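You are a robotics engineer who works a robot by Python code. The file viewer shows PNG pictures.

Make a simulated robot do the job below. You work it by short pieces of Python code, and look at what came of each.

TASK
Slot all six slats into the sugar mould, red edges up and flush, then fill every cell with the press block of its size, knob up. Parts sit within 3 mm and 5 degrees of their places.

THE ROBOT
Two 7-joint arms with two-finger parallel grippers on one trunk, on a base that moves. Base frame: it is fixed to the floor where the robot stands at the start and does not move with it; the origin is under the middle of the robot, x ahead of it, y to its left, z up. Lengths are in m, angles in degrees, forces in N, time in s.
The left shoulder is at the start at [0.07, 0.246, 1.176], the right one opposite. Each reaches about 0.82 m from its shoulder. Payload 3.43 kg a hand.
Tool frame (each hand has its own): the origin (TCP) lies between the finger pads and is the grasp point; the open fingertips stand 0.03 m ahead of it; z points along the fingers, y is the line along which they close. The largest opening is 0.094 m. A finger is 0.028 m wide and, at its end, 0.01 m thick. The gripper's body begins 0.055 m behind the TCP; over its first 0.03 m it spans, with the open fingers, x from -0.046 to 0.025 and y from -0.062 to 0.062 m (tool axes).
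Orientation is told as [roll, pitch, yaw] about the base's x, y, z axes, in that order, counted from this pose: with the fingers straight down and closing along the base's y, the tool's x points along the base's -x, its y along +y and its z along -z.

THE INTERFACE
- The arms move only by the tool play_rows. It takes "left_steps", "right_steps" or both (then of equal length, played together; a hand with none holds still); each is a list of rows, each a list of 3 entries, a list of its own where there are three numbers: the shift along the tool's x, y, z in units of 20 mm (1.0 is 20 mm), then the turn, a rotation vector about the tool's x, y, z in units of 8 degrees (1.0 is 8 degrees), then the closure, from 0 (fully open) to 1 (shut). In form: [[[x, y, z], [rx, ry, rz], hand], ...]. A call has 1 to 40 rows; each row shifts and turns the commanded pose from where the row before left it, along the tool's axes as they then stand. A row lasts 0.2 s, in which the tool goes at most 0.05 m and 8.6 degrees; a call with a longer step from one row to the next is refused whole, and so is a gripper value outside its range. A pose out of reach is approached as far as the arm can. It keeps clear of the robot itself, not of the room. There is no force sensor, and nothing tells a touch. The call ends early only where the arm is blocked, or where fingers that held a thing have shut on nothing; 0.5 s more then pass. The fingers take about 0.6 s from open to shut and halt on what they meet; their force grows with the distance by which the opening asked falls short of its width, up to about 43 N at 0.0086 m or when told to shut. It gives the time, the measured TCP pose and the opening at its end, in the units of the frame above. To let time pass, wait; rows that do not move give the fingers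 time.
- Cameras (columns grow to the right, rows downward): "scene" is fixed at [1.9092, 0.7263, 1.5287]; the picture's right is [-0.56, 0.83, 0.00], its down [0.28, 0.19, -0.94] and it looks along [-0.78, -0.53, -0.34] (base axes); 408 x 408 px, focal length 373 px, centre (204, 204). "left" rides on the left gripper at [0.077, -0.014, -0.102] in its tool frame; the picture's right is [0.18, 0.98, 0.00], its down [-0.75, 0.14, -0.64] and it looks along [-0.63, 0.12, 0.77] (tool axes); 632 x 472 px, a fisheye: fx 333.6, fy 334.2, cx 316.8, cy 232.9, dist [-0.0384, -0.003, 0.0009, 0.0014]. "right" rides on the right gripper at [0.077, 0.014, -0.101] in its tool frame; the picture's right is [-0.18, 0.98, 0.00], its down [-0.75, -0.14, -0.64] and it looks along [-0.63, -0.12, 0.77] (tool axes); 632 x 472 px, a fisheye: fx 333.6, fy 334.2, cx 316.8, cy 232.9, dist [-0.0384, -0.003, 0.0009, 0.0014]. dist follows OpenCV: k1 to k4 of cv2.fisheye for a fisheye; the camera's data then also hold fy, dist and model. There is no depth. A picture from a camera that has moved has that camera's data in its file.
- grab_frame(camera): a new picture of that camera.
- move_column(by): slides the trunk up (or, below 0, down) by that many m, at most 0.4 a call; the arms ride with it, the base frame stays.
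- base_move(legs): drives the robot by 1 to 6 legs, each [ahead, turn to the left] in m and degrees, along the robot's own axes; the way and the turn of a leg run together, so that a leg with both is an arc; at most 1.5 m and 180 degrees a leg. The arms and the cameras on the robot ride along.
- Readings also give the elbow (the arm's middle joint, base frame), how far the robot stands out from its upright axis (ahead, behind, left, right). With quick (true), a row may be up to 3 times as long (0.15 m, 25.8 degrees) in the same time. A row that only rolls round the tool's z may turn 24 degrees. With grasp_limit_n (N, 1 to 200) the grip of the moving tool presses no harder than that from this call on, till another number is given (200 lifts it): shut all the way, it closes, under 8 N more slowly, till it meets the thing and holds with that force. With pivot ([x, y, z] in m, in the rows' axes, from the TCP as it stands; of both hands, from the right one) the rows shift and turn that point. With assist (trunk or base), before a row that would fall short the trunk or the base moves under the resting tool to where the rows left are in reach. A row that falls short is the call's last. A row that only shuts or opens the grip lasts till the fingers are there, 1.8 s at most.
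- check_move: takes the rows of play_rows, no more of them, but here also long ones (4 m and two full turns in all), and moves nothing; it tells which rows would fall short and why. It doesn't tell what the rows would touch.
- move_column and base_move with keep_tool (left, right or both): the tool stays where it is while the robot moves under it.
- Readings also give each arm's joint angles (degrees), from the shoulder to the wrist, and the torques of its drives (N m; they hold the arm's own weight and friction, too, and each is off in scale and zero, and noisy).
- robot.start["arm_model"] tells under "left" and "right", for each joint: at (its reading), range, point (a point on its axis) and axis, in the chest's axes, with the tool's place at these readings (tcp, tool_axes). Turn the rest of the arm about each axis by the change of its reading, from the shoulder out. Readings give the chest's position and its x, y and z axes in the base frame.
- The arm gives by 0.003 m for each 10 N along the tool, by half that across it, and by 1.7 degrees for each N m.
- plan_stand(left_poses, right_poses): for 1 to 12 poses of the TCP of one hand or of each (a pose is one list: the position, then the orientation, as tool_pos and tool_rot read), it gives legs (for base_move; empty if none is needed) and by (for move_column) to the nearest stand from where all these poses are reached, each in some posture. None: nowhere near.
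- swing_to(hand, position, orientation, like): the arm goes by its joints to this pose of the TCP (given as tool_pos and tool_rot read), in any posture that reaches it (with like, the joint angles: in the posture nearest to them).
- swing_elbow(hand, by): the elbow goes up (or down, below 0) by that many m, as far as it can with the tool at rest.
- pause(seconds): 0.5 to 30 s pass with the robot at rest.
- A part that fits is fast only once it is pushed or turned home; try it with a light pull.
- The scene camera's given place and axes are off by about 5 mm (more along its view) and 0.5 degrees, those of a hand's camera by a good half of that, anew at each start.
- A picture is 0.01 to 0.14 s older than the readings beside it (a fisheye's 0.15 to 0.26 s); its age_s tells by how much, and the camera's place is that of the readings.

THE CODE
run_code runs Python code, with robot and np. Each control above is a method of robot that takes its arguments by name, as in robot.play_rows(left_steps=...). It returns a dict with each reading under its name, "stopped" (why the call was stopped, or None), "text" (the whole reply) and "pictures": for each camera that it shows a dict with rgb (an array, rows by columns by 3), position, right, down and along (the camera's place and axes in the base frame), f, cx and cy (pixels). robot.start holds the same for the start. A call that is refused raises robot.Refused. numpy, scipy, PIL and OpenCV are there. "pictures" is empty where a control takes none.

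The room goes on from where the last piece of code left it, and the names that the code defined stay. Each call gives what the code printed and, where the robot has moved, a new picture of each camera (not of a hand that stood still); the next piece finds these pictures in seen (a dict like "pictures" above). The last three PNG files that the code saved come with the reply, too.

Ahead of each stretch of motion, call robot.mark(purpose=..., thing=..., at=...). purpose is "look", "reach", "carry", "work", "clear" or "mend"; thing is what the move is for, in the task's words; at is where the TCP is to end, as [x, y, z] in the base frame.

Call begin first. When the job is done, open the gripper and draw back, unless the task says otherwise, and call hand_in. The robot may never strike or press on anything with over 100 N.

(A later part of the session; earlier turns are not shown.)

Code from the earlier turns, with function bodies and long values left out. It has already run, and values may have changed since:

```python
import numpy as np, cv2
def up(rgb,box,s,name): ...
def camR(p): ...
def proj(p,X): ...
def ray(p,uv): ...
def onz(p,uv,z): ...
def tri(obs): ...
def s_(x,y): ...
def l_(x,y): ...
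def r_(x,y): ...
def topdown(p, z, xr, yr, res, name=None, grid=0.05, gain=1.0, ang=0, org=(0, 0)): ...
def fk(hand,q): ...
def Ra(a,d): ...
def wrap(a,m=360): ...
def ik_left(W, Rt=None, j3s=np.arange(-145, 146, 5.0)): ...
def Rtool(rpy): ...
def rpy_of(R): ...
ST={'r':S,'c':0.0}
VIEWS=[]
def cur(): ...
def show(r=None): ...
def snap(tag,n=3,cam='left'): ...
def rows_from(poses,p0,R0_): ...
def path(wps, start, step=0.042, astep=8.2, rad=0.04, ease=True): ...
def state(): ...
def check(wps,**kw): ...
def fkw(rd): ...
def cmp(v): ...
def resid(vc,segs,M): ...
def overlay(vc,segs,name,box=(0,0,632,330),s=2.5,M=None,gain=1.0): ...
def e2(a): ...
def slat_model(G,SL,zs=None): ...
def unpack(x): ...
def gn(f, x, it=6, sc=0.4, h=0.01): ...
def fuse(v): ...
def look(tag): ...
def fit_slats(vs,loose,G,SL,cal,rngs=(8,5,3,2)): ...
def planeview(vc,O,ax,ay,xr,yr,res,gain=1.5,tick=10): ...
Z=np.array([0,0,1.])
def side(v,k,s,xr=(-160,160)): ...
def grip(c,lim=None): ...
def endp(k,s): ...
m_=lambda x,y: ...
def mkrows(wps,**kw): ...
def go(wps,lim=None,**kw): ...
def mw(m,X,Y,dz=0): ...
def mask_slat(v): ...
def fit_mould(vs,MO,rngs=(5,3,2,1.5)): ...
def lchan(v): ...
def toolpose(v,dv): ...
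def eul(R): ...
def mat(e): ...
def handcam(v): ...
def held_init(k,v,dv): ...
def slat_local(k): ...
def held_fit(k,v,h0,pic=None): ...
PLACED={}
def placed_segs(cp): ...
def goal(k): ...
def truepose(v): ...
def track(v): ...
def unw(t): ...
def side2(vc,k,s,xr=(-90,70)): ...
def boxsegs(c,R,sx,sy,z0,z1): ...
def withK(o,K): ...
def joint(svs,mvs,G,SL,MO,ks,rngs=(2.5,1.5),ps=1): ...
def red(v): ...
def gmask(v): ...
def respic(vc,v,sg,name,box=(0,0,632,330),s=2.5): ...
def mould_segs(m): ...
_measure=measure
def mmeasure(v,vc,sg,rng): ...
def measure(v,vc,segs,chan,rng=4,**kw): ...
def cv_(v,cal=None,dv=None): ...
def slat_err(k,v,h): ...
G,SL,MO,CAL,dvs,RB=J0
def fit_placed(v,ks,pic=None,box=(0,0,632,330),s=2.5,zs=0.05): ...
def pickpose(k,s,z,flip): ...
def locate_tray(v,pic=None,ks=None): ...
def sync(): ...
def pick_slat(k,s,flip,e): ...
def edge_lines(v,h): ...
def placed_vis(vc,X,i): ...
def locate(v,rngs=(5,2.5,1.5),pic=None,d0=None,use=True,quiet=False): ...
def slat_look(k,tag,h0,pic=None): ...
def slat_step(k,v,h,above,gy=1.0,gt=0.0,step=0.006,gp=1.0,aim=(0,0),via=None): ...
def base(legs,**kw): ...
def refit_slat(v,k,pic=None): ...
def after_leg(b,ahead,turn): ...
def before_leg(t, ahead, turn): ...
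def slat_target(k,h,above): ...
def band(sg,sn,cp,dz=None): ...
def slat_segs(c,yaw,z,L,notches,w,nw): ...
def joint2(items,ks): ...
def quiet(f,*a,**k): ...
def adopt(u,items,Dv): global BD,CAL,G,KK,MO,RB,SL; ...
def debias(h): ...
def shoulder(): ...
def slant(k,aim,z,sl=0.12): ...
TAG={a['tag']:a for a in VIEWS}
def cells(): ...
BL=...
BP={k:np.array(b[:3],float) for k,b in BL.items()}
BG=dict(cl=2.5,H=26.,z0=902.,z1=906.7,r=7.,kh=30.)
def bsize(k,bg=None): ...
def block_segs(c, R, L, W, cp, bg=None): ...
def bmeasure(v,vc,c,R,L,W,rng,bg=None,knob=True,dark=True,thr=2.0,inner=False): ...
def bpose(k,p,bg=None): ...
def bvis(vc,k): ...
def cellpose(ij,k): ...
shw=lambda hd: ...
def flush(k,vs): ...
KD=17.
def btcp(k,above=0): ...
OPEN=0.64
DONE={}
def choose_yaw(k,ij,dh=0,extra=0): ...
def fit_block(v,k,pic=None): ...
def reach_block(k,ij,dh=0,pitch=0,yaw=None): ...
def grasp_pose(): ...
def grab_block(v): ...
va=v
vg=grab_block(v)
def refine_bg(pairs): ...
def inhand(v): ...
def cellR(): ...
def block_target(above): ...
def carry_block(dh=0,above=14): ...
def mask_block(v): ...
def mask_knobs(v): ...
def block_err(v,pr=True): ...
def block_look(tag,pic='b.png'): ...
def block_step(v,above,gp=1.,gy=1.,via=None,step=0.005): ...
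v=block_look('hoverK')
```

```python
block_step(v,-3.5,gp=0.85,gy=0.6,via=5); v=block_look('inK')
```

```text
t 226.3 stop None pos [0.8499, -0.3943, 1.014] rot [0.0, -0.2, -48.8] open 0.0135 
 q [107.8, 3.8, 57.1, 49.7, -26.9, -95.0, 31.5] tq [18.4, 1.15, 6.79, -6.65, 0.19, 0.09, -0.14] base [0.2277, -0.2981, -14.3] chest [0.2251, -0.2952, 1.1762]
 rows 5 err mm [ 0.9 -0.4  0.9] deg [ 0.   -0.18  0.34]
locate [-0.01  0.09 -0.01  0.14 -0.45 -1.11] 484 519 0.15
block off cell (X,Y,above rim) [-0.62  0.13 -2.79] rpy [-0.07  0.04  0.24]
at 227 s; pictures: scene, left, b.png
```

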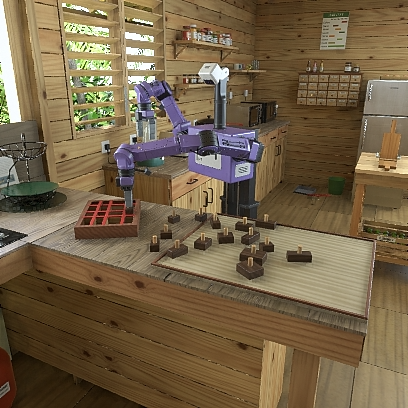

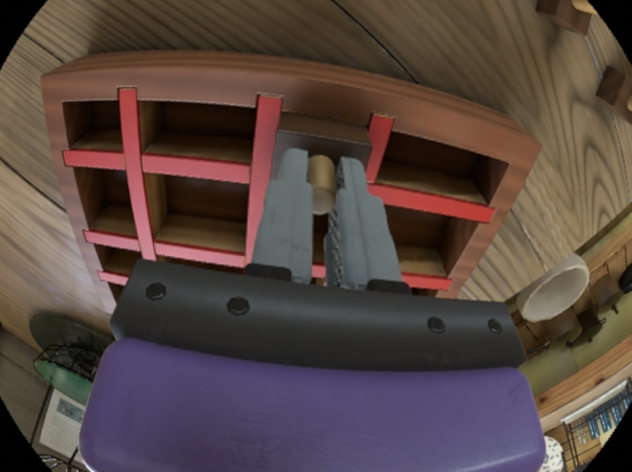

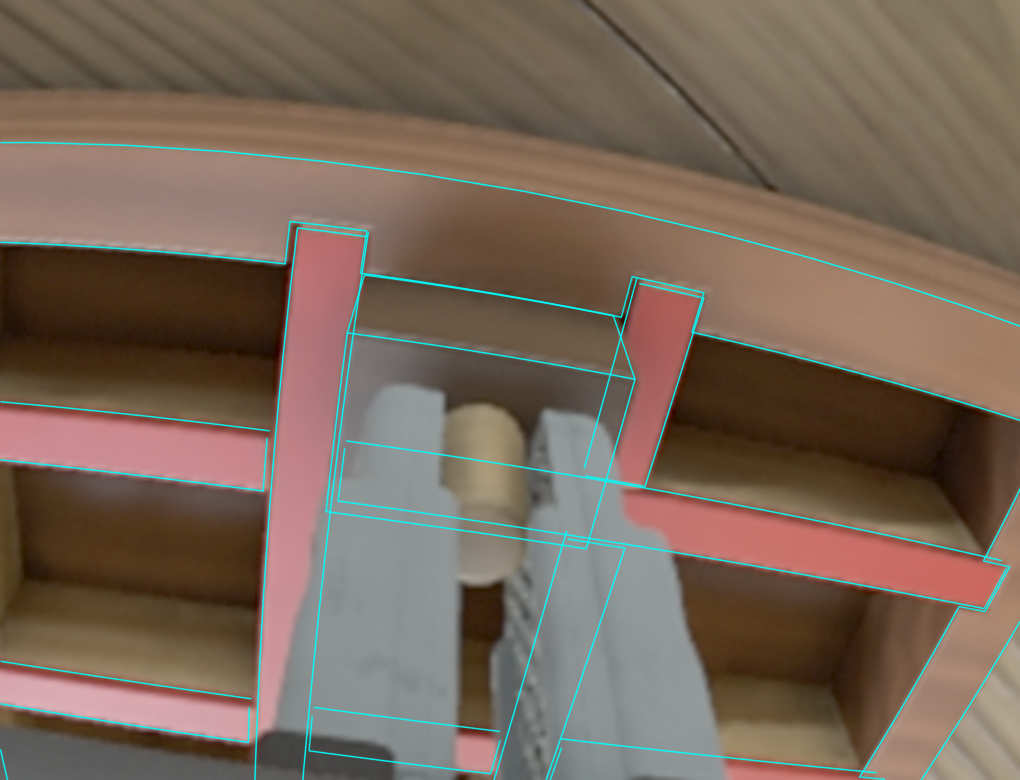

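```python
def seat_block(v):
    J=ST['job']; block_step(v,-33.4,gp=0.4,gy=0,step=0.008); tq=ST['r']['left_joint torques']
    robot.mark(purpose='clear',thing='press block in its cell',at=list(ST['cmd'][:2])+[1.035])
    grip(OPEN); DONE[J['k']]=cellpose(J['ij'],J['k'])
def check_seated(v,ks=None,pic=None,box=(160,20,500,280),s=3):
    vc=cv_(v,None,v['dv']); o=dict(v); o.pop('_m',None); S_=[]
    for k in ks or DONE:
        X,Y,a=DONE[k]; R=mat([0,0,MO['yaw']+a]); x=np.zeros(3)
        sg=lambda x:block_segs(mw(MO,X+x[0],Y+x[1],-34+x[2]),R,*bsize(k),vc['position'])[0]
        for rng in (5,2):
            M=bmeasure(o,vc,mw(MO,X+x[0],Y+x[1],-34+x[2]),R,*bsize(k),rng); M=M[(M[:,0]>=12)]
            if len(M)<8: break
            x,d,sd=gn(lambda x:(resid(vc,sg(x),M),x/[.8,.8,5]),x)
        print('seated',k,x.round(2),len(M)); q=sg(np.zeros(3)); S_+=list(q[:4])+list(q[12:])
    if pic: overlay(vc,S_,pic,box=box,s=s,gain=1.7)
seat_block(v); v=look('seatK5'); mask_knobs(v); locate(v); check_seated(v,pic='b.png')
```

```text
t 228.2 stop None pos [0.8491, -0.3951, 0.9823] rot [0.0, -0.2, -48.8] open 0.0135 
 q [105.5, 3.7, 55.6, 50.3, -29.0, -90.8, 30.0] tq [18.18, 1.27, 6.42, -6.67, 0.19, 0.01, -0.06] base [0.2277, -0.2981, -14.3] chest [0.2251, -0.2952, 1.1762]
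 rows 5 err mm [-0.1 -1.3 -0.2] deg [ 0.   -0.18  0.34]
t 228.7 stop None pos [0.848, -0.394, 0.9813] rot [0.0, -0.2, -48.8] open 0.0336 
 q [105.6, 3.8, 55.5, 50.7, -29.1, -90.6, 30.0] tq [19.02, 2.11, 6.62, -6.27, 0.15, -0.01, -0.05] base [0.2277, -0.2981, -14.3] chest [0.225, -0.2951, 1.1762]
locate [ 0.05  0.06 -0.02  0.85 -0.06  0.14] 534 396 0.17
seated 5 [-0.06 -0.75 -1.26] 72
at 229 s; pictures: scene, left, b.png
```

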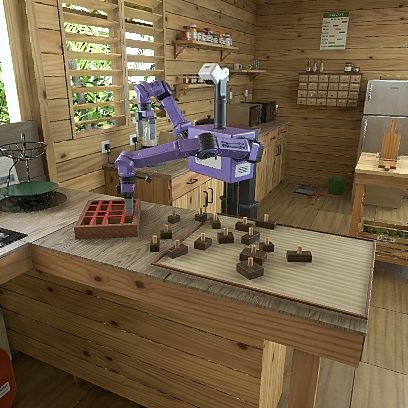

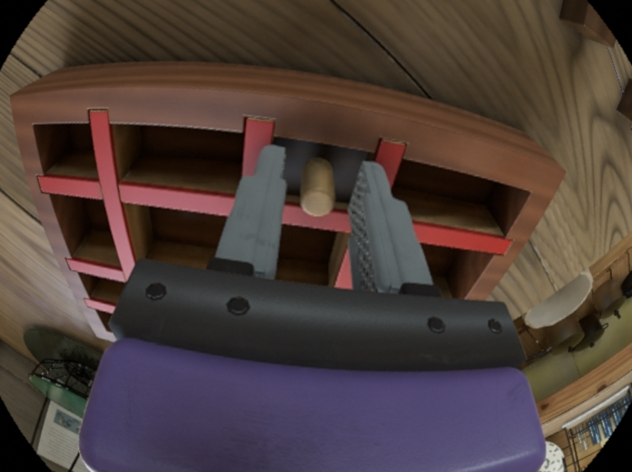

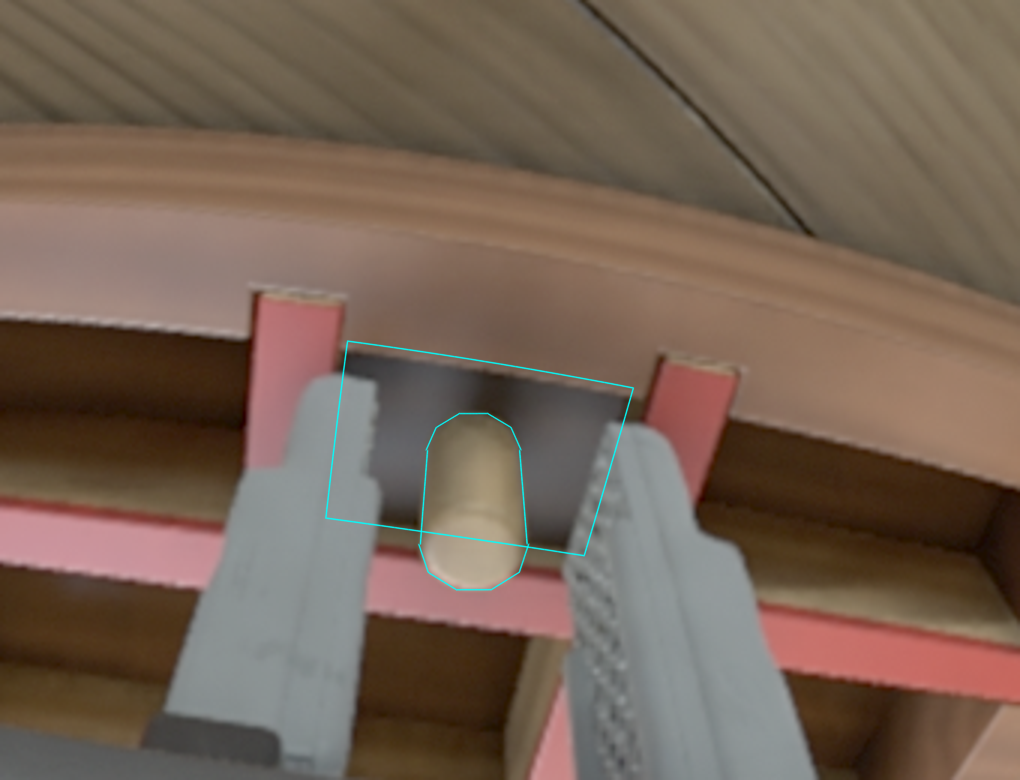

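```python
def fetch(k,ij,dh=0,pitch=0,yaw=None):
    b0=BP[k].copy(); v=reach_block(k,ij,dh,pitch,yaw); assert np.abs(BP[k]-b0).max()<5
    b0=BP[k].copy(); vg=grab_block(v); assert 0.012<ST['r']['left_opening']<0.016
    fit_block(vg,k,'a.png'); assert np.abs(BP[k]-b0).max()<5; inhand(vg)
def insert(v):
    for n in range(3):
        d,rp=block_err(v,False)
        if np.hypot(*d[:2])<3 and abs(rp[2])<1: break
        block_step(v,d[2]*0.55,gp=0.85,gy=0.7); v=block_look('hoverK')
    else: raise RuntimeError('not lined up')
    block_step(v,-4,gp=0.8,gy=0.6,via=0.35*d[2]); v=block_look('inK'); d,rp=block_err(v,False)
    assert d[2]<-2.2 and np.abs(rp).max()<1.2 and np.abs(mat([0,0,MO['yaw']]).T@d)[:2].max()<1.6
    seat_block(v); return v
fetch(2,(0,3)); carry_block(); v=block_look('hoverK')
```

```text
10 rows: every row is in reach
t 231.8 stop None pos [0.6232, -0.1795, 0.9889] rot [0.1, 0.3, -93.4] open 0.0336 
 q [128.9, 64.0, 51.4, 136.6, -53.7, -91.7, 14.1] tq [9.34, -4.56, 8.32, -2.53, 0.21, -0.06, -0.12] base [0.2277, -0.2981, -14.3] chest [0.225, -0.2955, 1.1764]
 rows 10 err mm [ 0.4 -2.3 -2.8] deg [ 0.1   0.3  -0.03]
block 2 shift [0.8  0.73 3.78] 99 0.28
t 233.6 stop None pos [0.6233, -0.1749, 0.9623] rot [0.1, 0.2, -93.3] open 0.0336 
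 q [125.5, 64.2, 49.1, 136.3, -59.9, -88.1, 12.9] tq [9.53, -4.68, 7.78, -1.94, 0.06, 0.17, -0.09] base [0.2277, -0.2981, -14.3] chest [0.2249, -0.2949, 1.1764]
 rows 4 err mm [-0.3 -0.8 -1.5] deg [0.1  0.2  0.07]
t 234.6 stop None pos [0.6236, -0.1749, 0.9626] rot [0.1, 0.2, -93.3] open 0.0135 
 q [125.6, 64.2, 49.1, 136.3, -59.8, -88.1, 12.8] tq [9.93, -4.15, 8.05, -1.54, 0.25, 0.03, -0.12] base [0.2277, -0.2981, -14.3] chest [0.2249, -0.295, 1.1765]
block 2 shift [-0.49  0.05 -4.44] 52 0.26
in hand [  1.6    0.03 -68.52] [-0.2  -0.   89.31] open 0.0135
12 rows: every row is in reach
t 237.9 stop None pos [0.7423, -0.4878, 1.0296] rot [0.0, 0.0, -47.5] open 0.0135 
 q [114.9, -5.8, 57.9, 59.9, -23.1, -90.9, 47.2] tq [16.88, 5.24, 6.74, -6.22, 0.12, 0.17, -0.12] base [0.2277, -0.2981, -14.3] chest [0.2239, -0.2962, 1.1754]
 rows 11 err mm [ 1.9  1.6 -1.3] deg [ 0.   -0.2   0.07]
locate [-0.03  0.09  0.08  0.09 -1.05 -0.01] 384 411 0.15
block off cell (X,Y,above rim) [ 1.57 -1.44 12.39] rpy [-0.07  0.06  0.2 ]
at 238 s; pictures: scene, left, a.png, b.png
```

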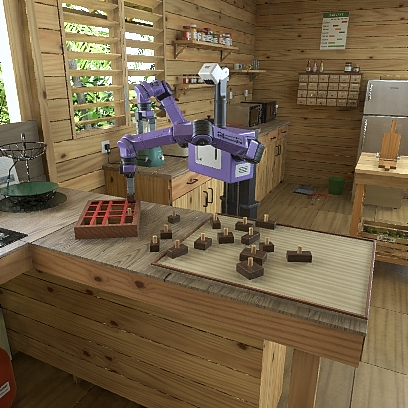

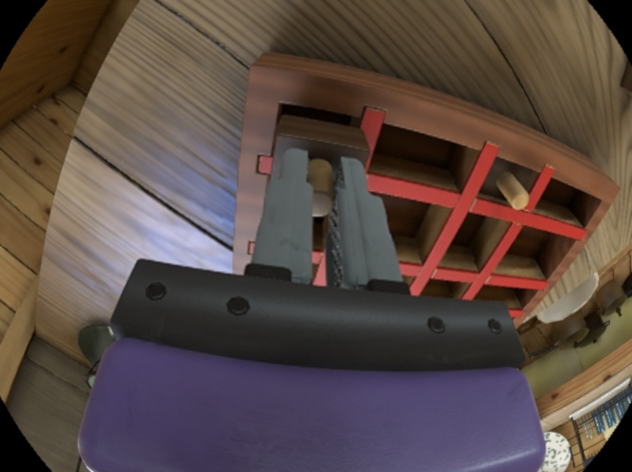

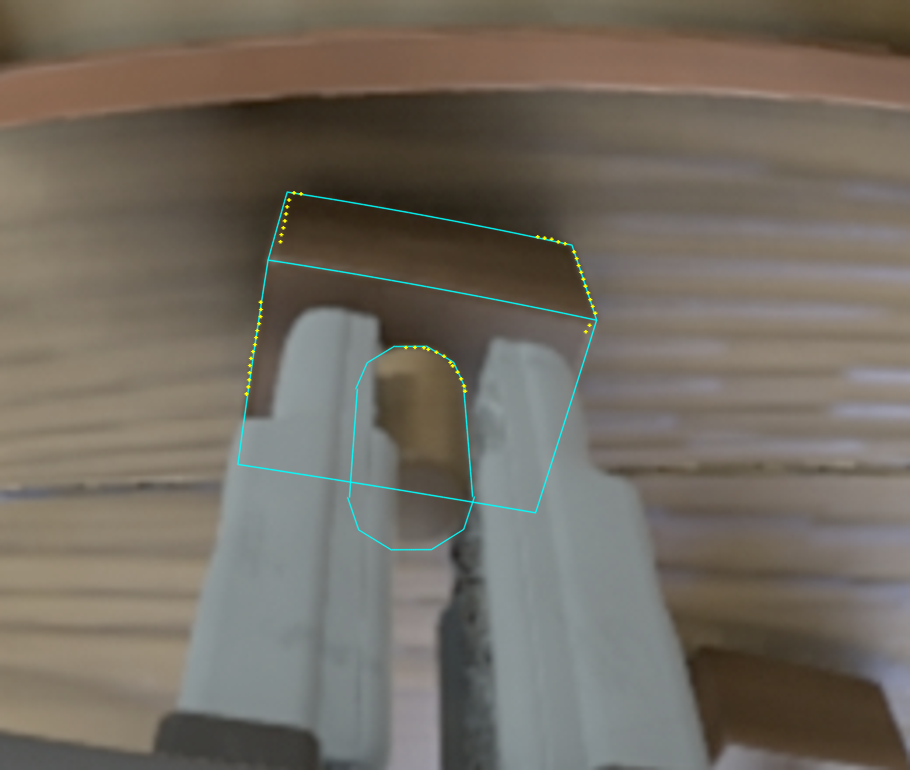

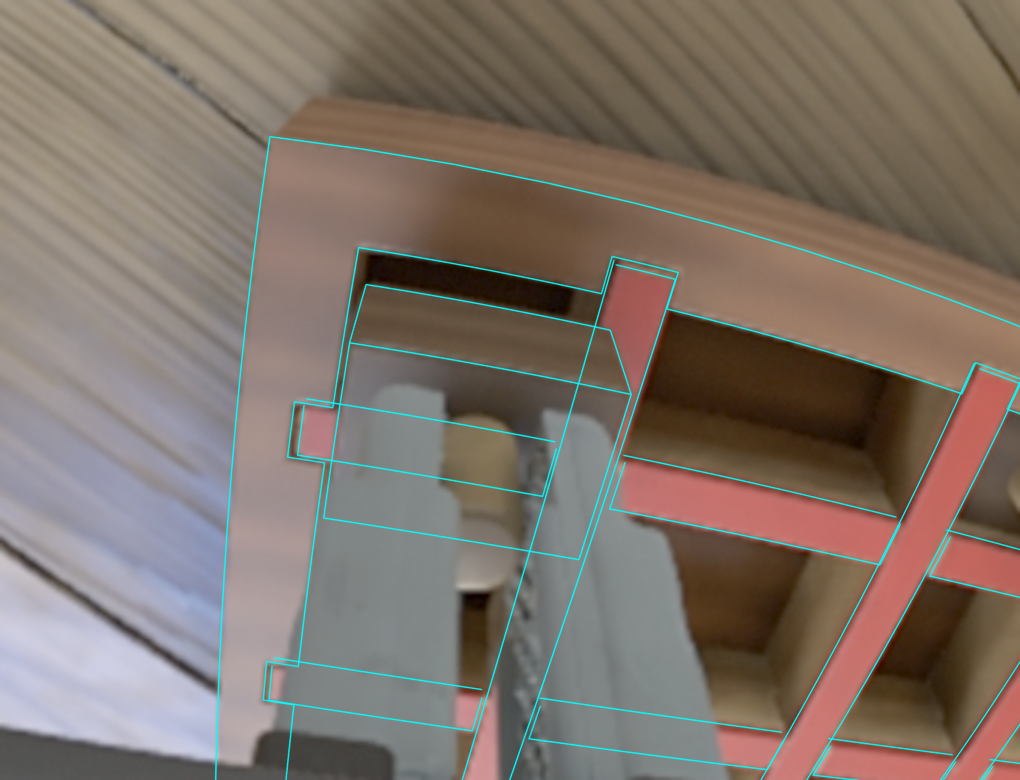

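```python
TAG={a['tag']:a for a in VIEWS}
def block_xyz(k,vs,p0):
    x=np.r_[p0,0]; xi=x.copy(); VCs=[cv_(a) for a in vs]
    def U(x): c,R=bpose(k,x); return c+Z*x[3]*1e-3,R,*bsize(k)
    for rng in (6,3,2):
        Ms=[bmeasure(a,vc,*U(x),rng) for a,vc in zip(vs,VCs)]
        x,d,sd=gn(lambda x:(np.concatenate([resid(vc,block_segs(*U(x),vc['position'])[0],M) for vc,M in zip(VCs,Ms)]),(x-xi)/4),x)
    print(k,x.round(2),sd.round(2),np.median(abs(d)).round(2)); return x
block_xyz(2,[TAG[t] for t in ('aboveK5','gripK5','aboveK2','turn4')],[624,-176,-1])
BP[3]=block_xyz(3,[TAG[t] for t in ('turn2','turn4','liftE','hoverK5','overM2')],BP[3])[:3]
BP[1]=block_xyz(1,[TAG[t] for t in ('turn2','turn4','turn1','aboveK2','gripK2')],BP[1])[:3]
def refit_inhand(v,apply=True,pic=None):
    J=ST['job']; k=J['k']; o=handcam(v); oc=cv_(o); x=np.zeros(3)
    U=lambda x:(J['hp']+np.r_[x[:2],0]*1e-3,J['hR']@mat([0,0,x[2]]),*bsize(k))
    for rng in (3,1.5):
        M=bmeasure(o,oc,*U(x),rng,dark=False,thr=2.5)
        x,d,sd=gn(lambda x:(resid(oc,block_segs(*U(x),oc['position'])[0],M),x/[.5,.3,1]),x)
    print('in-hand change',x.round(2),len(M),np.median(abs(d)).round(2))
    if pic: sg,sil,inn=block_segs(*U(x),oc['position']); overlay(oc,sg[sil],pic,box=(240,80,420,230),s=5,gain=1.7,M=M)
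    if apply: J['hp'],J['hR']=U(x)[:2]
    return x
refit_inhand(v,pic='a.png'); block_err(v)
```

```text
2 [ 623.8  -176.95   -2.29   -0.45] [0.06 0.08 0.38 0.12] 0.67
3 [ 861.74 -179.96  -46.5    -1.34] [0.06 0.08 0.28 0.13] 0.5
1 [ 711.53 -261.11   -7.     -1.36] [0.07 0.07 0.25 0.11] 0.37
in-hand change [-0.43 -0.15 -0.15] 86 0.12
block off cell (X,Y,above rim) [ 1.41 -1.02 12.39] rpy [-0.07  0.06  0.05]
at 238 s; pictures: a.png
```

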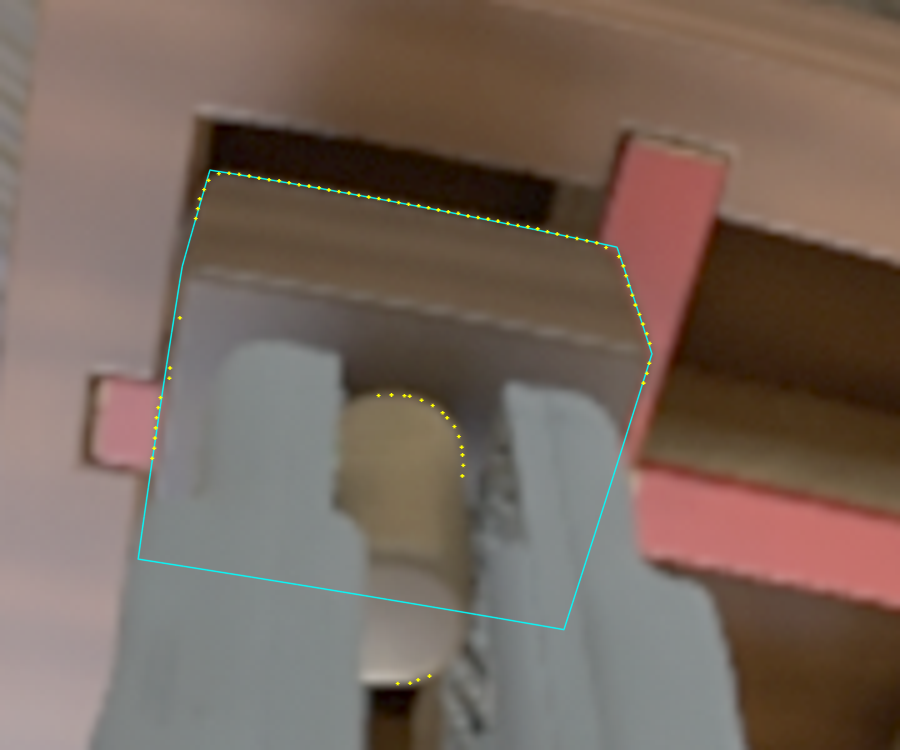

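```python
BG['z0']=893.3; ST['job']['hp']+=[0.0004,0,-0.001]; refit_inhand(v); block_err(v)
def block_look(tag,pic='b.png'):
    J=ST['job']; v=look(tag+str(J['k'])); x=refit_inhand(v,apply=tag=='hoverK'); assert np.abs(x).max()<2; mask_block(v); locate(v,rngs=(6,3,1.5)); block_err(v)
    if pic:
        vc=cv_(v,None,v['dv']); p,U=toolpose(v,v['dv']); sg,sil,inn=block_segs(p+U@J['hp'],U@J['hR'],*bsize(J['k']),vc['position'])
        overlay(vc,np.r_[sg[sil|inn],placed_segs(vc['position'])[0],mould_segs(MO)],pic,box=(160,20,500,280),s=3,gain=1.7)
    return v
insert(v)
fetch(8,(1,3)); carry_block(); v=block_look('hoverK')
```

```text
in-hand change [-0.04  0.15 -0.08] 94 0.18
block off cell (X,Y,above rim) [ 1.57 -1.37 11.39] rpy [-0.07  0.06 -0.03]
t 239.7 stop None pos [0.7405, -0.4895, 1.0143] rot [0.1, 0.1, -47.5] open 0.0135 
 q [114.0, -6.2, 57.0, 60.6, -24.2, -88.8, 46.9] tq [16.23, 4.96, 6.82, -6.07, 0.09, 0.2, -0.09] base [0.2277, -0.2981, -14.3] chest [0.2239, -0.2971, 1.1746]
 rows 5 err mm [ 1.8 -0.1 -1.2] deg [ 0.1  -0.1   0.05]
in-hand change [-0.76 -0.31  0.29] 86 0.22
locate [-0.01  0.08  0.08 -0.14 -0.67  0.06] 337 383 0.18
block off cell (X,Y,above rim) [-1.   -0.24 -3.58] rpy [-0.07  0.02 -0.01]
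t 241.8 stop None pos [0.74, -0.4893, 0.9846] rot [0.1, 0.1, -47.5] open 0.0135 
 q [111.7, -6.9, 55.0, 61.1, -26.5, -84.8, 45.8] tq [15.86, 2.06, 7.72, -6.02, 0.46, 0.46, -0.04] base [0.2277, -0.2981, -14.3] chest [0.2239, -0.2966, 1.1746]
 rows 5 err mm [ 1.1 -0.2 -1.1] deg [ 0.1  -0.1   0.05]
t 242.3 stop None pos [0.7384, -0.49, 0.9835] rot [0.2, 0.1, -47.5] open 0.0337 
 q [111.8, -6.9, 55.0, 61.2, -26.5, -84.7, 45.8] tq [16.17, 4.14, 6.74, -6.76, 0.13, 0.08, -0.13] base [0.2277, -0.2981, -14.3] chest [0.2235, -0.2973, 1.1746]
13 rows: every row is in reach
t 245.4 stop None pos [0.6683, -0.073, 1.0026] rot [0.3, 0.0, -46.1] open 0.0337 
 q [149.8, 84.9, 32.5, 130.8, -51.0, -107.8, 46.1] tq [7.63, -11.13, 9.07, -1.57, 0.15, 0.05, -0.02] base [0.2277, -0.2981, -14.3] chest [0.2236, -0.2966, 1.1742]
 rows 12 err mm [-1.9 -3.3 -1.1] deg [0.3 0.  0.1]
block 8 shift [-0.92  0.99 -0.88] 144 0.24
t 247.2 stop None pos [0.6705, -0.0667, 0.9741] rot [0.3, 0.1, -46.1] open 0.0337 
 q [146.9, 86.4, 30.2, 130.4, -57.3, -103.8, 43.1] tq [8.86, -9.73, 8.79, -0.15, 0.16, 0.06, -0.04] base [0.2277, -0.2981, -14.3] chest [0.2238, -0.2968, 1.1742]
 rows 4 err mm [-0.9 -1.3 -0.5] deg [0.3 0.1 0.1]
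t 248.3 stop None pos [0.6706, -0.0665, 0.9746] rot [0.3, 0.0, -46.1] open 0.0141 
 q [147.0, 86.4, 30.2, 130.3, -57.1, -103.9, 43.0] tq [7.23, -10.87, 8.52, -0.36, 0.32, 0.09, -0.07] base [0.2277, -0.2981, -14.3] chest [0.2237, -0.2968, 1.1743]
block 8 shift [1.97 1.3  0.03] 122 0.21
in hand [  1.19  -0.01 -68.13] [-0.02 -0.   89.02] open 0.0137
13 rows: every row is in reach
t 251.7 stop None pos [0.7931, -0.4425, 1.0302] rot [0.1, 0.1, -47.0] open 0.0137 
 q [112.3, 0.1, 58.4, 57.0, -25.4, -94.2, 42.3] tq [18.16, 3.97, 6.87, -6.41, 0.12, 0.15, -0.12] base [0.2277, -0.2981, -14.3] chest [0.2236, -0.295, 1.1745]
 rows 12 err mm [-1.3 -1.1 -0.3] deg [0.1  0.08 0.28]
in-hand change [-0.36 -0.05 -0.05] 134 0.18
locate [ 0.05  0.09 -0.02  0.17 -0.92  0.59] 462 422 0.14
block off cell (X,Y,above rim) [-2.22 -0.44 13.91] rpy [ 0.22 -0.14  0.22]
at 252 s; pictures: scene, left, a.png, b.png
```

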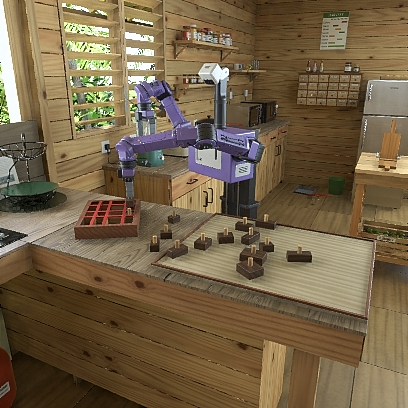

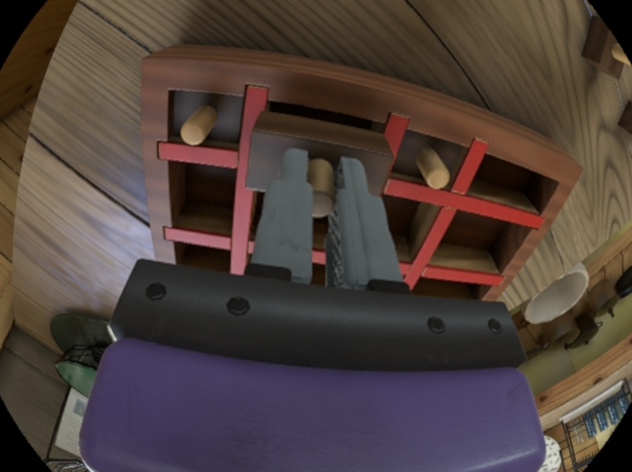

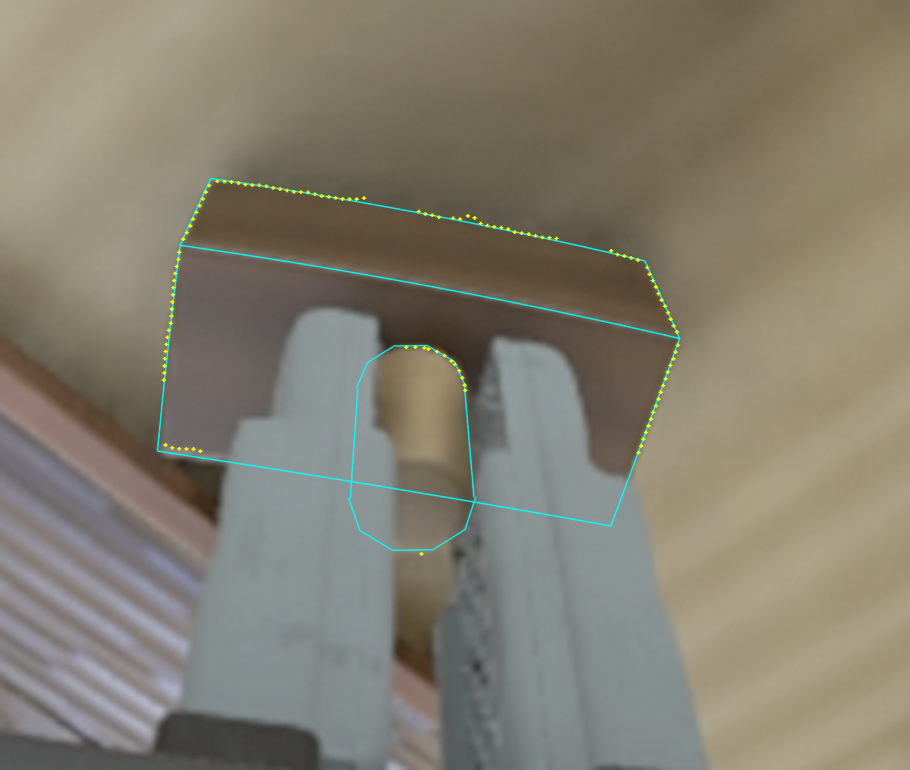

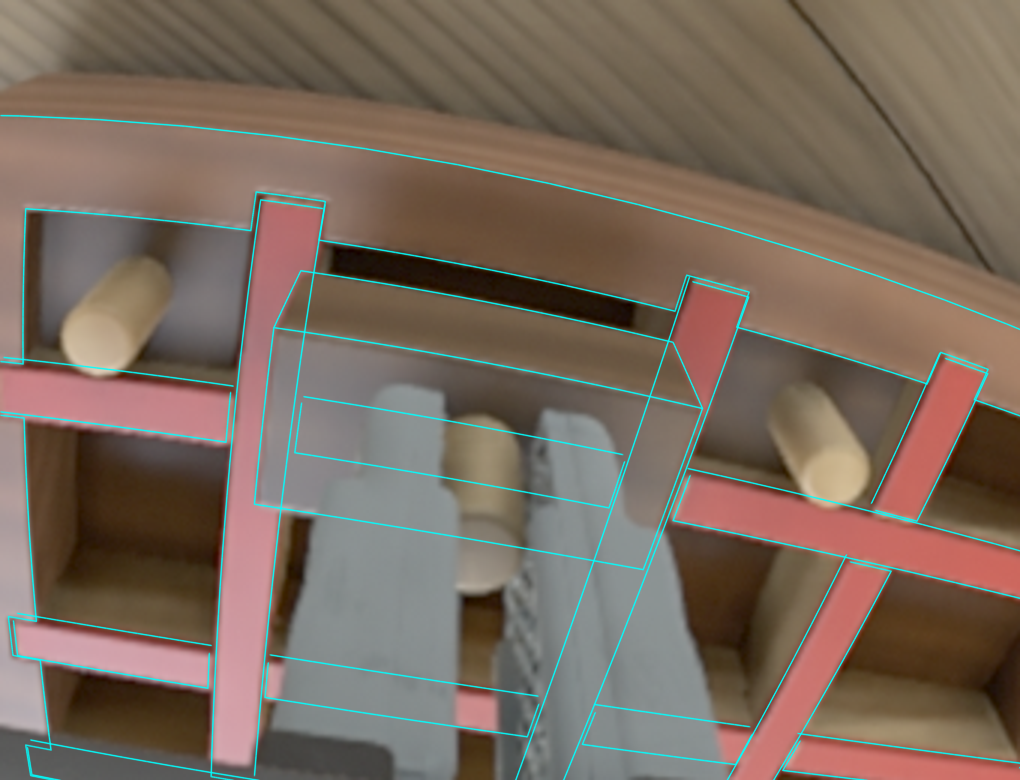

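```python
def insert(v):
    for n in range(3):
        d,rp=block_err(v,False)
        if np.hypot(*d[:2])<2.6 and abs(rp[2])<1: break
        block_step(v,d[2]*0.5,gp=0.75,gy=0.7); v=block_look('hoverK')
    else: raise RuntimeError('not lined up')
    block_step(v,-4,gp=0.7,gy=0.5,via=0.35*d[2]); v=block_look('inK'); d,rp=block_err(v,False); ST['v']=v
    assert d[2]<-2.2 and np.abs(rp).max()<1.2 and np.abs(mat([0,0,MO['yaw']]).T@d)[:2].max()<1.6
    seat_block(v); return v
insert(v); print(ST['r']['left_elbow'])
print(choose_yaw(11,(3,0),-46))
fetch(11,(3,0),dh=-46); print(ST['r']['left_elbow'])
```

```text
t 253.6 stop None pos [0.7968, -0.4413, 1.0114] rot [0.2, 0.2, -47.1] open 0.0137 
 q [110.9, 0.3, 57.3, 57.5, -27.0, -91.6, 41.2] tq [18.17, 3.84, 7.17, -5.85, 0.11, 0.07, -0.03] base [0.2277, -0.2981, -14.3] chest [0.2253, -0.2961, 1.1746]
 rows 5 err mm [ 1.4 -1.1 -1.2] deg [0.2  0.18 0.29]
in-hand change [-0.01  0.02 -0.25] 135 0.38
locate [ 0.02 -0.01 -0.03 -0.75 -0.25  0.5 ] 387 413 0.16
block off cell (X,Y,above rim) [ 0.82  0.15 -4.3 ] rpy [ 0.17 -0.13  0.2 ]
t 255.4 stop None pos [0.7945, -0.4417, 0.9828] rot [0.2, 0.3, -47.1] open 0.0137 
 q [108.7, -0.3, 55.7, 57.8, -29.0, -87.8, 40.0] tq [17.73, 2.29, 6.93, -5.98, 0.08, 0.18, -0.14] base [0.2277, -0.2981, -14.3] chest [0.2251, -0.296, 1.1746]
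 rows 5 err mm [-0.7 -1.3 -0.7] deg [0.2  0.28 0.29]
t 256.1 stop None pos [0.7955, -0.4418, 0.9826] rot [0.2, 0.2, -47.5] open 0.0337 
 q [108.6, -0.1, 55.7, 57.9, -29.1, -87.8, 39.5] tq [17.32, 2.3, 6.68, -6.55, 0.13, 0.03, 0.0] base [0.2277, -0.2981, -14.3] chest [0.2251, -0.296, 1.1746]
[0.616, -0.1684, 1.255]
(np.float64(8.905657125096852), np.float64(-48.262323327707534))
16 rows: every row is in reach
t 259.8 stop None pos [0.556, 0.109, 1.0044] rot [0.1, 0.1, 8.8] open 0.0337 
 q [115.9, 136.3, 79.4, 139.8, -42.1, -140.4, 81.6] tq [-0.21, -5.55, 7.75, 0.85, 0.14, 0.12, -0.14] base [0.2277, -0.2981, -14.3] chest [0.2234, -0.2953, 1.1756]
 rows 16 err mm [ 1.1 -1.4  0.7] deg [ 0.1   0.1  -0.11]
block 11 shift [ 0.82 -0.15  0.4 ] 186 0.21
t 261.6 stop None pos [0.5551, 0.1113, 0.9745] rot [0.2, 0.1, 8.8] open 0.0337 
 q [116.9, 138.6, 73.1, 139.5, -51.9, -134.8, 75.4] tq [0.33, -5.67, 7.61, 1.32, 0.1, 0.12, -0.11] base [0.2277, -0.2981, -14.3] chest [0.2229, -0.2951, 1.1753]
 rows 4 err mm [-0.5 -0.5  1.6] deg [ 0.2   0.1  -0.11]
t 263.1 stop None pos [0.5547, 0.1112, 0.9746] rot [0.1, 0.1, 8.8] open 0.0137 
 q [116.8, 138.7, 73.2, 139.6, -51.9, -134.8, 75.4] tq [0.0, -5.65, 7.57, 2.0, 0.16, 0.1, -0.06] base [0.2277, -0.2981, -14.3] chest [0.223, -0.295, 1.1753]
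block 11 shift [-1.32  0.61 -0.19] 169 0.13
in hand [ -0.09   0.33 -68.21] [-0.08  0.   90.32] open 0.0137
[0.2348, 0.173, 1.0776]
at 264 s; pictures: scene, left, b.png, a.png
```

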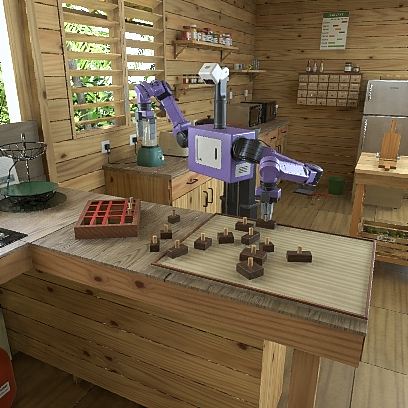

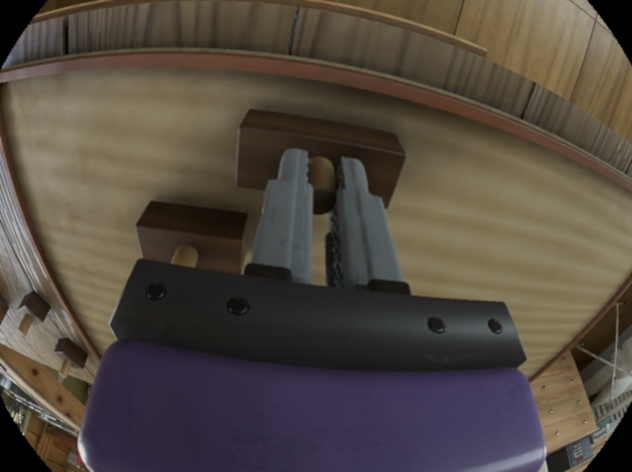

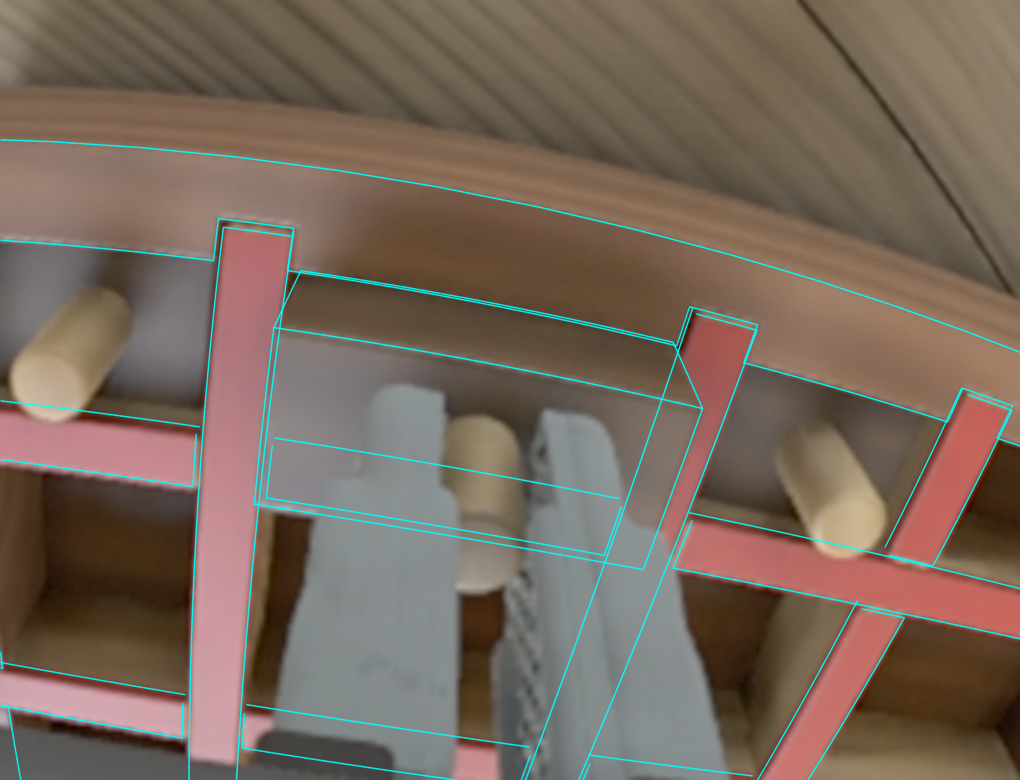

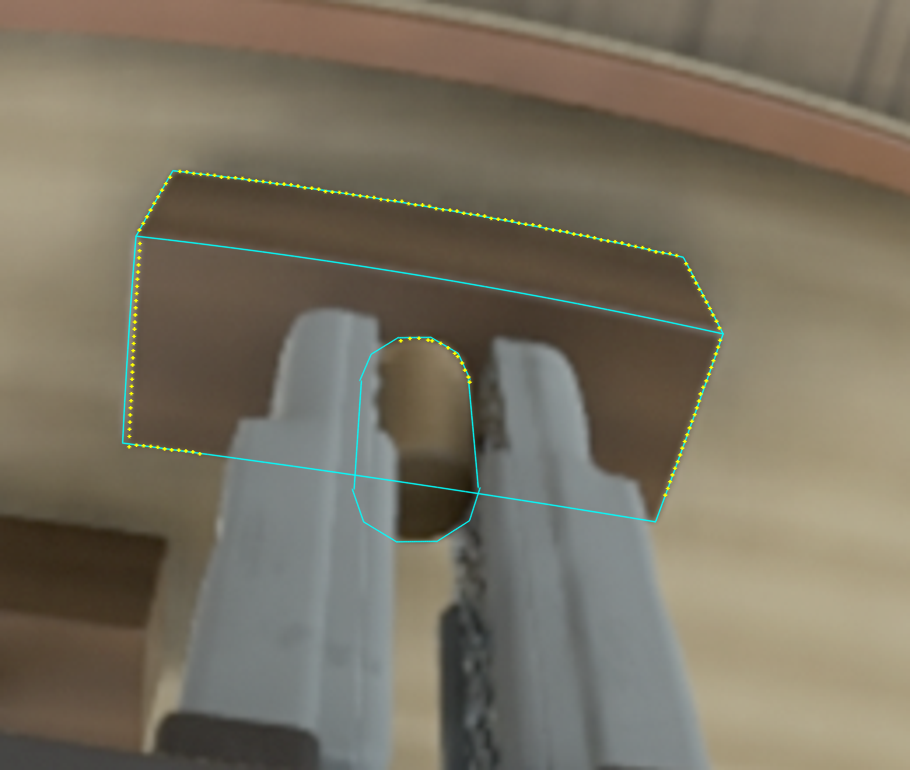

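```python
J=ST['job']; robot.mark(purpose='carry',thing='press block 84 x 36 mm into its cell',at=list(block_target(-34)[:3]))
c=ST['cmd']; t1=block_target(48); q=before_leg(t1,0,-46); q[5]=t1[5]+46; w=[[c[0],c[1],t1[2],c[3],c[4],c[5],1],list(q)+[1]]
assert 'every row' in check(w,rad=0.025,step=0.047)['text']
go(w,rad=0.025,step=0.047); print(ST['r']['left_elbow'])
def elbow_room():
    s=shoulder(); w=np.array(ST['r']['left_tool_pos'])-0.19*Rtool(ST['r']['left_tool_rot'])[:,2]; e=np.array(ST['r']['left_elbow']); n=(w-s)/np.linalg.norm(w-s); c=s+n*((e-s)@n); r=np.linalg.norm(e-c)
    u=Z-n*n[2]; un=np.linalg.norm(u); u/=un; l=np.cross(u,n); sw=np.degrees(np.arctan2((e-c)@l,(e-c)@u)); print('elbow z %.3f swivel %.0f room %.3f'%(e[2],sw,c[2]+r*un-e[2])); return c[2]+r*un-e[2],sw
room,sw=elbow_room()
```

```text
11 rows: every row is in reach
t 266.3 stop None pos [0.8983, 0.1516, 1.0657] rot [0.1, -0.2, -2.5] open 0.0137 
 q [103.3, 61.6, 83.1, 47.1, -47.3, -120.9, 38.3] tq [14.42, -4.2, 7.55, -0.31, 0.13, 0.13, -0.13] base [0.2277, -0.2981, -14.3] chest [0.2236, -0.2957, 1.1747]
 rows 11 err mm [-1.5 -1.   1.1] deg [ 0.1  -0.28  0.08]
[0.5669, 0.1215, 1.2088]
elbow z 1.209 swivel 92 room 0.101
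at 266 s; pictures: scene, left
```

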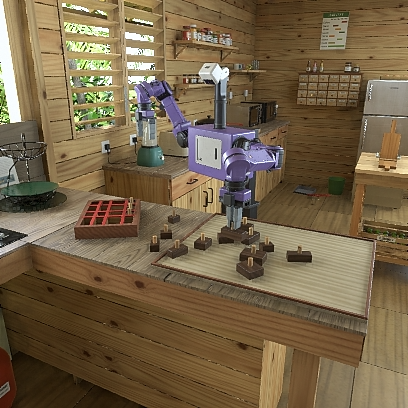

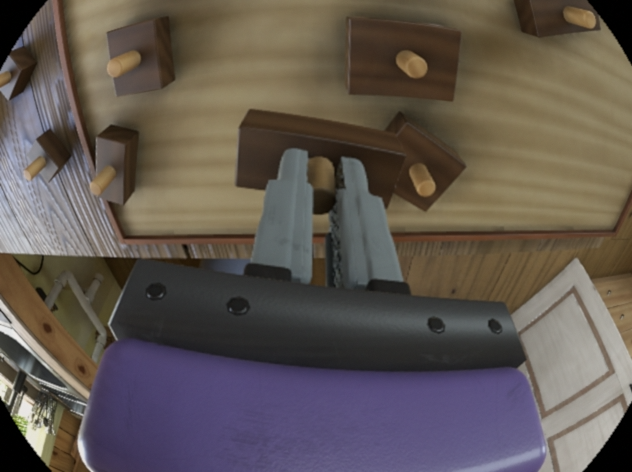

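```python
ST['r']=robot.swing_elbow(hand='left',by=0.1); show(); elbow_room()
base([[0,-46]]); go([list(block_target(14))+[1]],step=0.02); v=block_look('hoverK')
```

```text
t 268.6 stop None pos [0.8992, 0.1517, 1.0646] rot [0.0, -0.1, -2.5] open 0.0137 
 q [131.3, 36.5, -9.4, 47.2, 11.3, -91.4, 7.9] tq [14.32, -11.4, 2.45, -9.92, 0.24, 0.09, -0.13] base [0.2277, -0.2981, -14.3] chest [0.2243, -0.2958, 1.1744]
elbow z 1.302 swivel 16 room 0.004
t 271.2 stop None pos [1.0161, -0.4631, 1.0649] rot [0.1, -0.3, -48.2] open 0.0137 
 q [131.4, 36.6, -9.3, 47.2, 11.2, -91.3, 7.9] tq [14.87, -10.73, 3.07, -9.54, 0.18, -0.01, -0.08] base [0.2262, -0.296, -59.9] chest [0.2247, -0.2955, 1.1744]
 edge clearance 0.31322485752505796 [0.591, 0.272, 0.657, 0.455]
t 272.2 stop None pos [1.0181, -0.4662, 1.0307] rot [0.0, 0.1, -48.6] open 0.0137 
 q [126.7, 37.0, -8.1, 46.4, 10.8, -87.6, 5.8] tq [15.14, -9.43, 2.7, -10.22, 0.19, 0.03, -0.02] base [0.2262, -0.296, -59.9] chest [0.2243, -0.2958, 1.1744]
 rows 2 err mm [-0.7  2.3  0.1] deg [ 0.    0.02 -0.02]
in-hand change [-0.34 -0.01 -0.22] 170 0.24
locate [-0.14 -0.05 -0.08  0.8  -0.35 -0.84] 381 719 0.29
block off cell (X,Y,above rim) [ 1.18  0.98 13.43] rpy [-0.04  0.03 -0.11]
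at 273 s; pictures: scene, right, left, b.png
```

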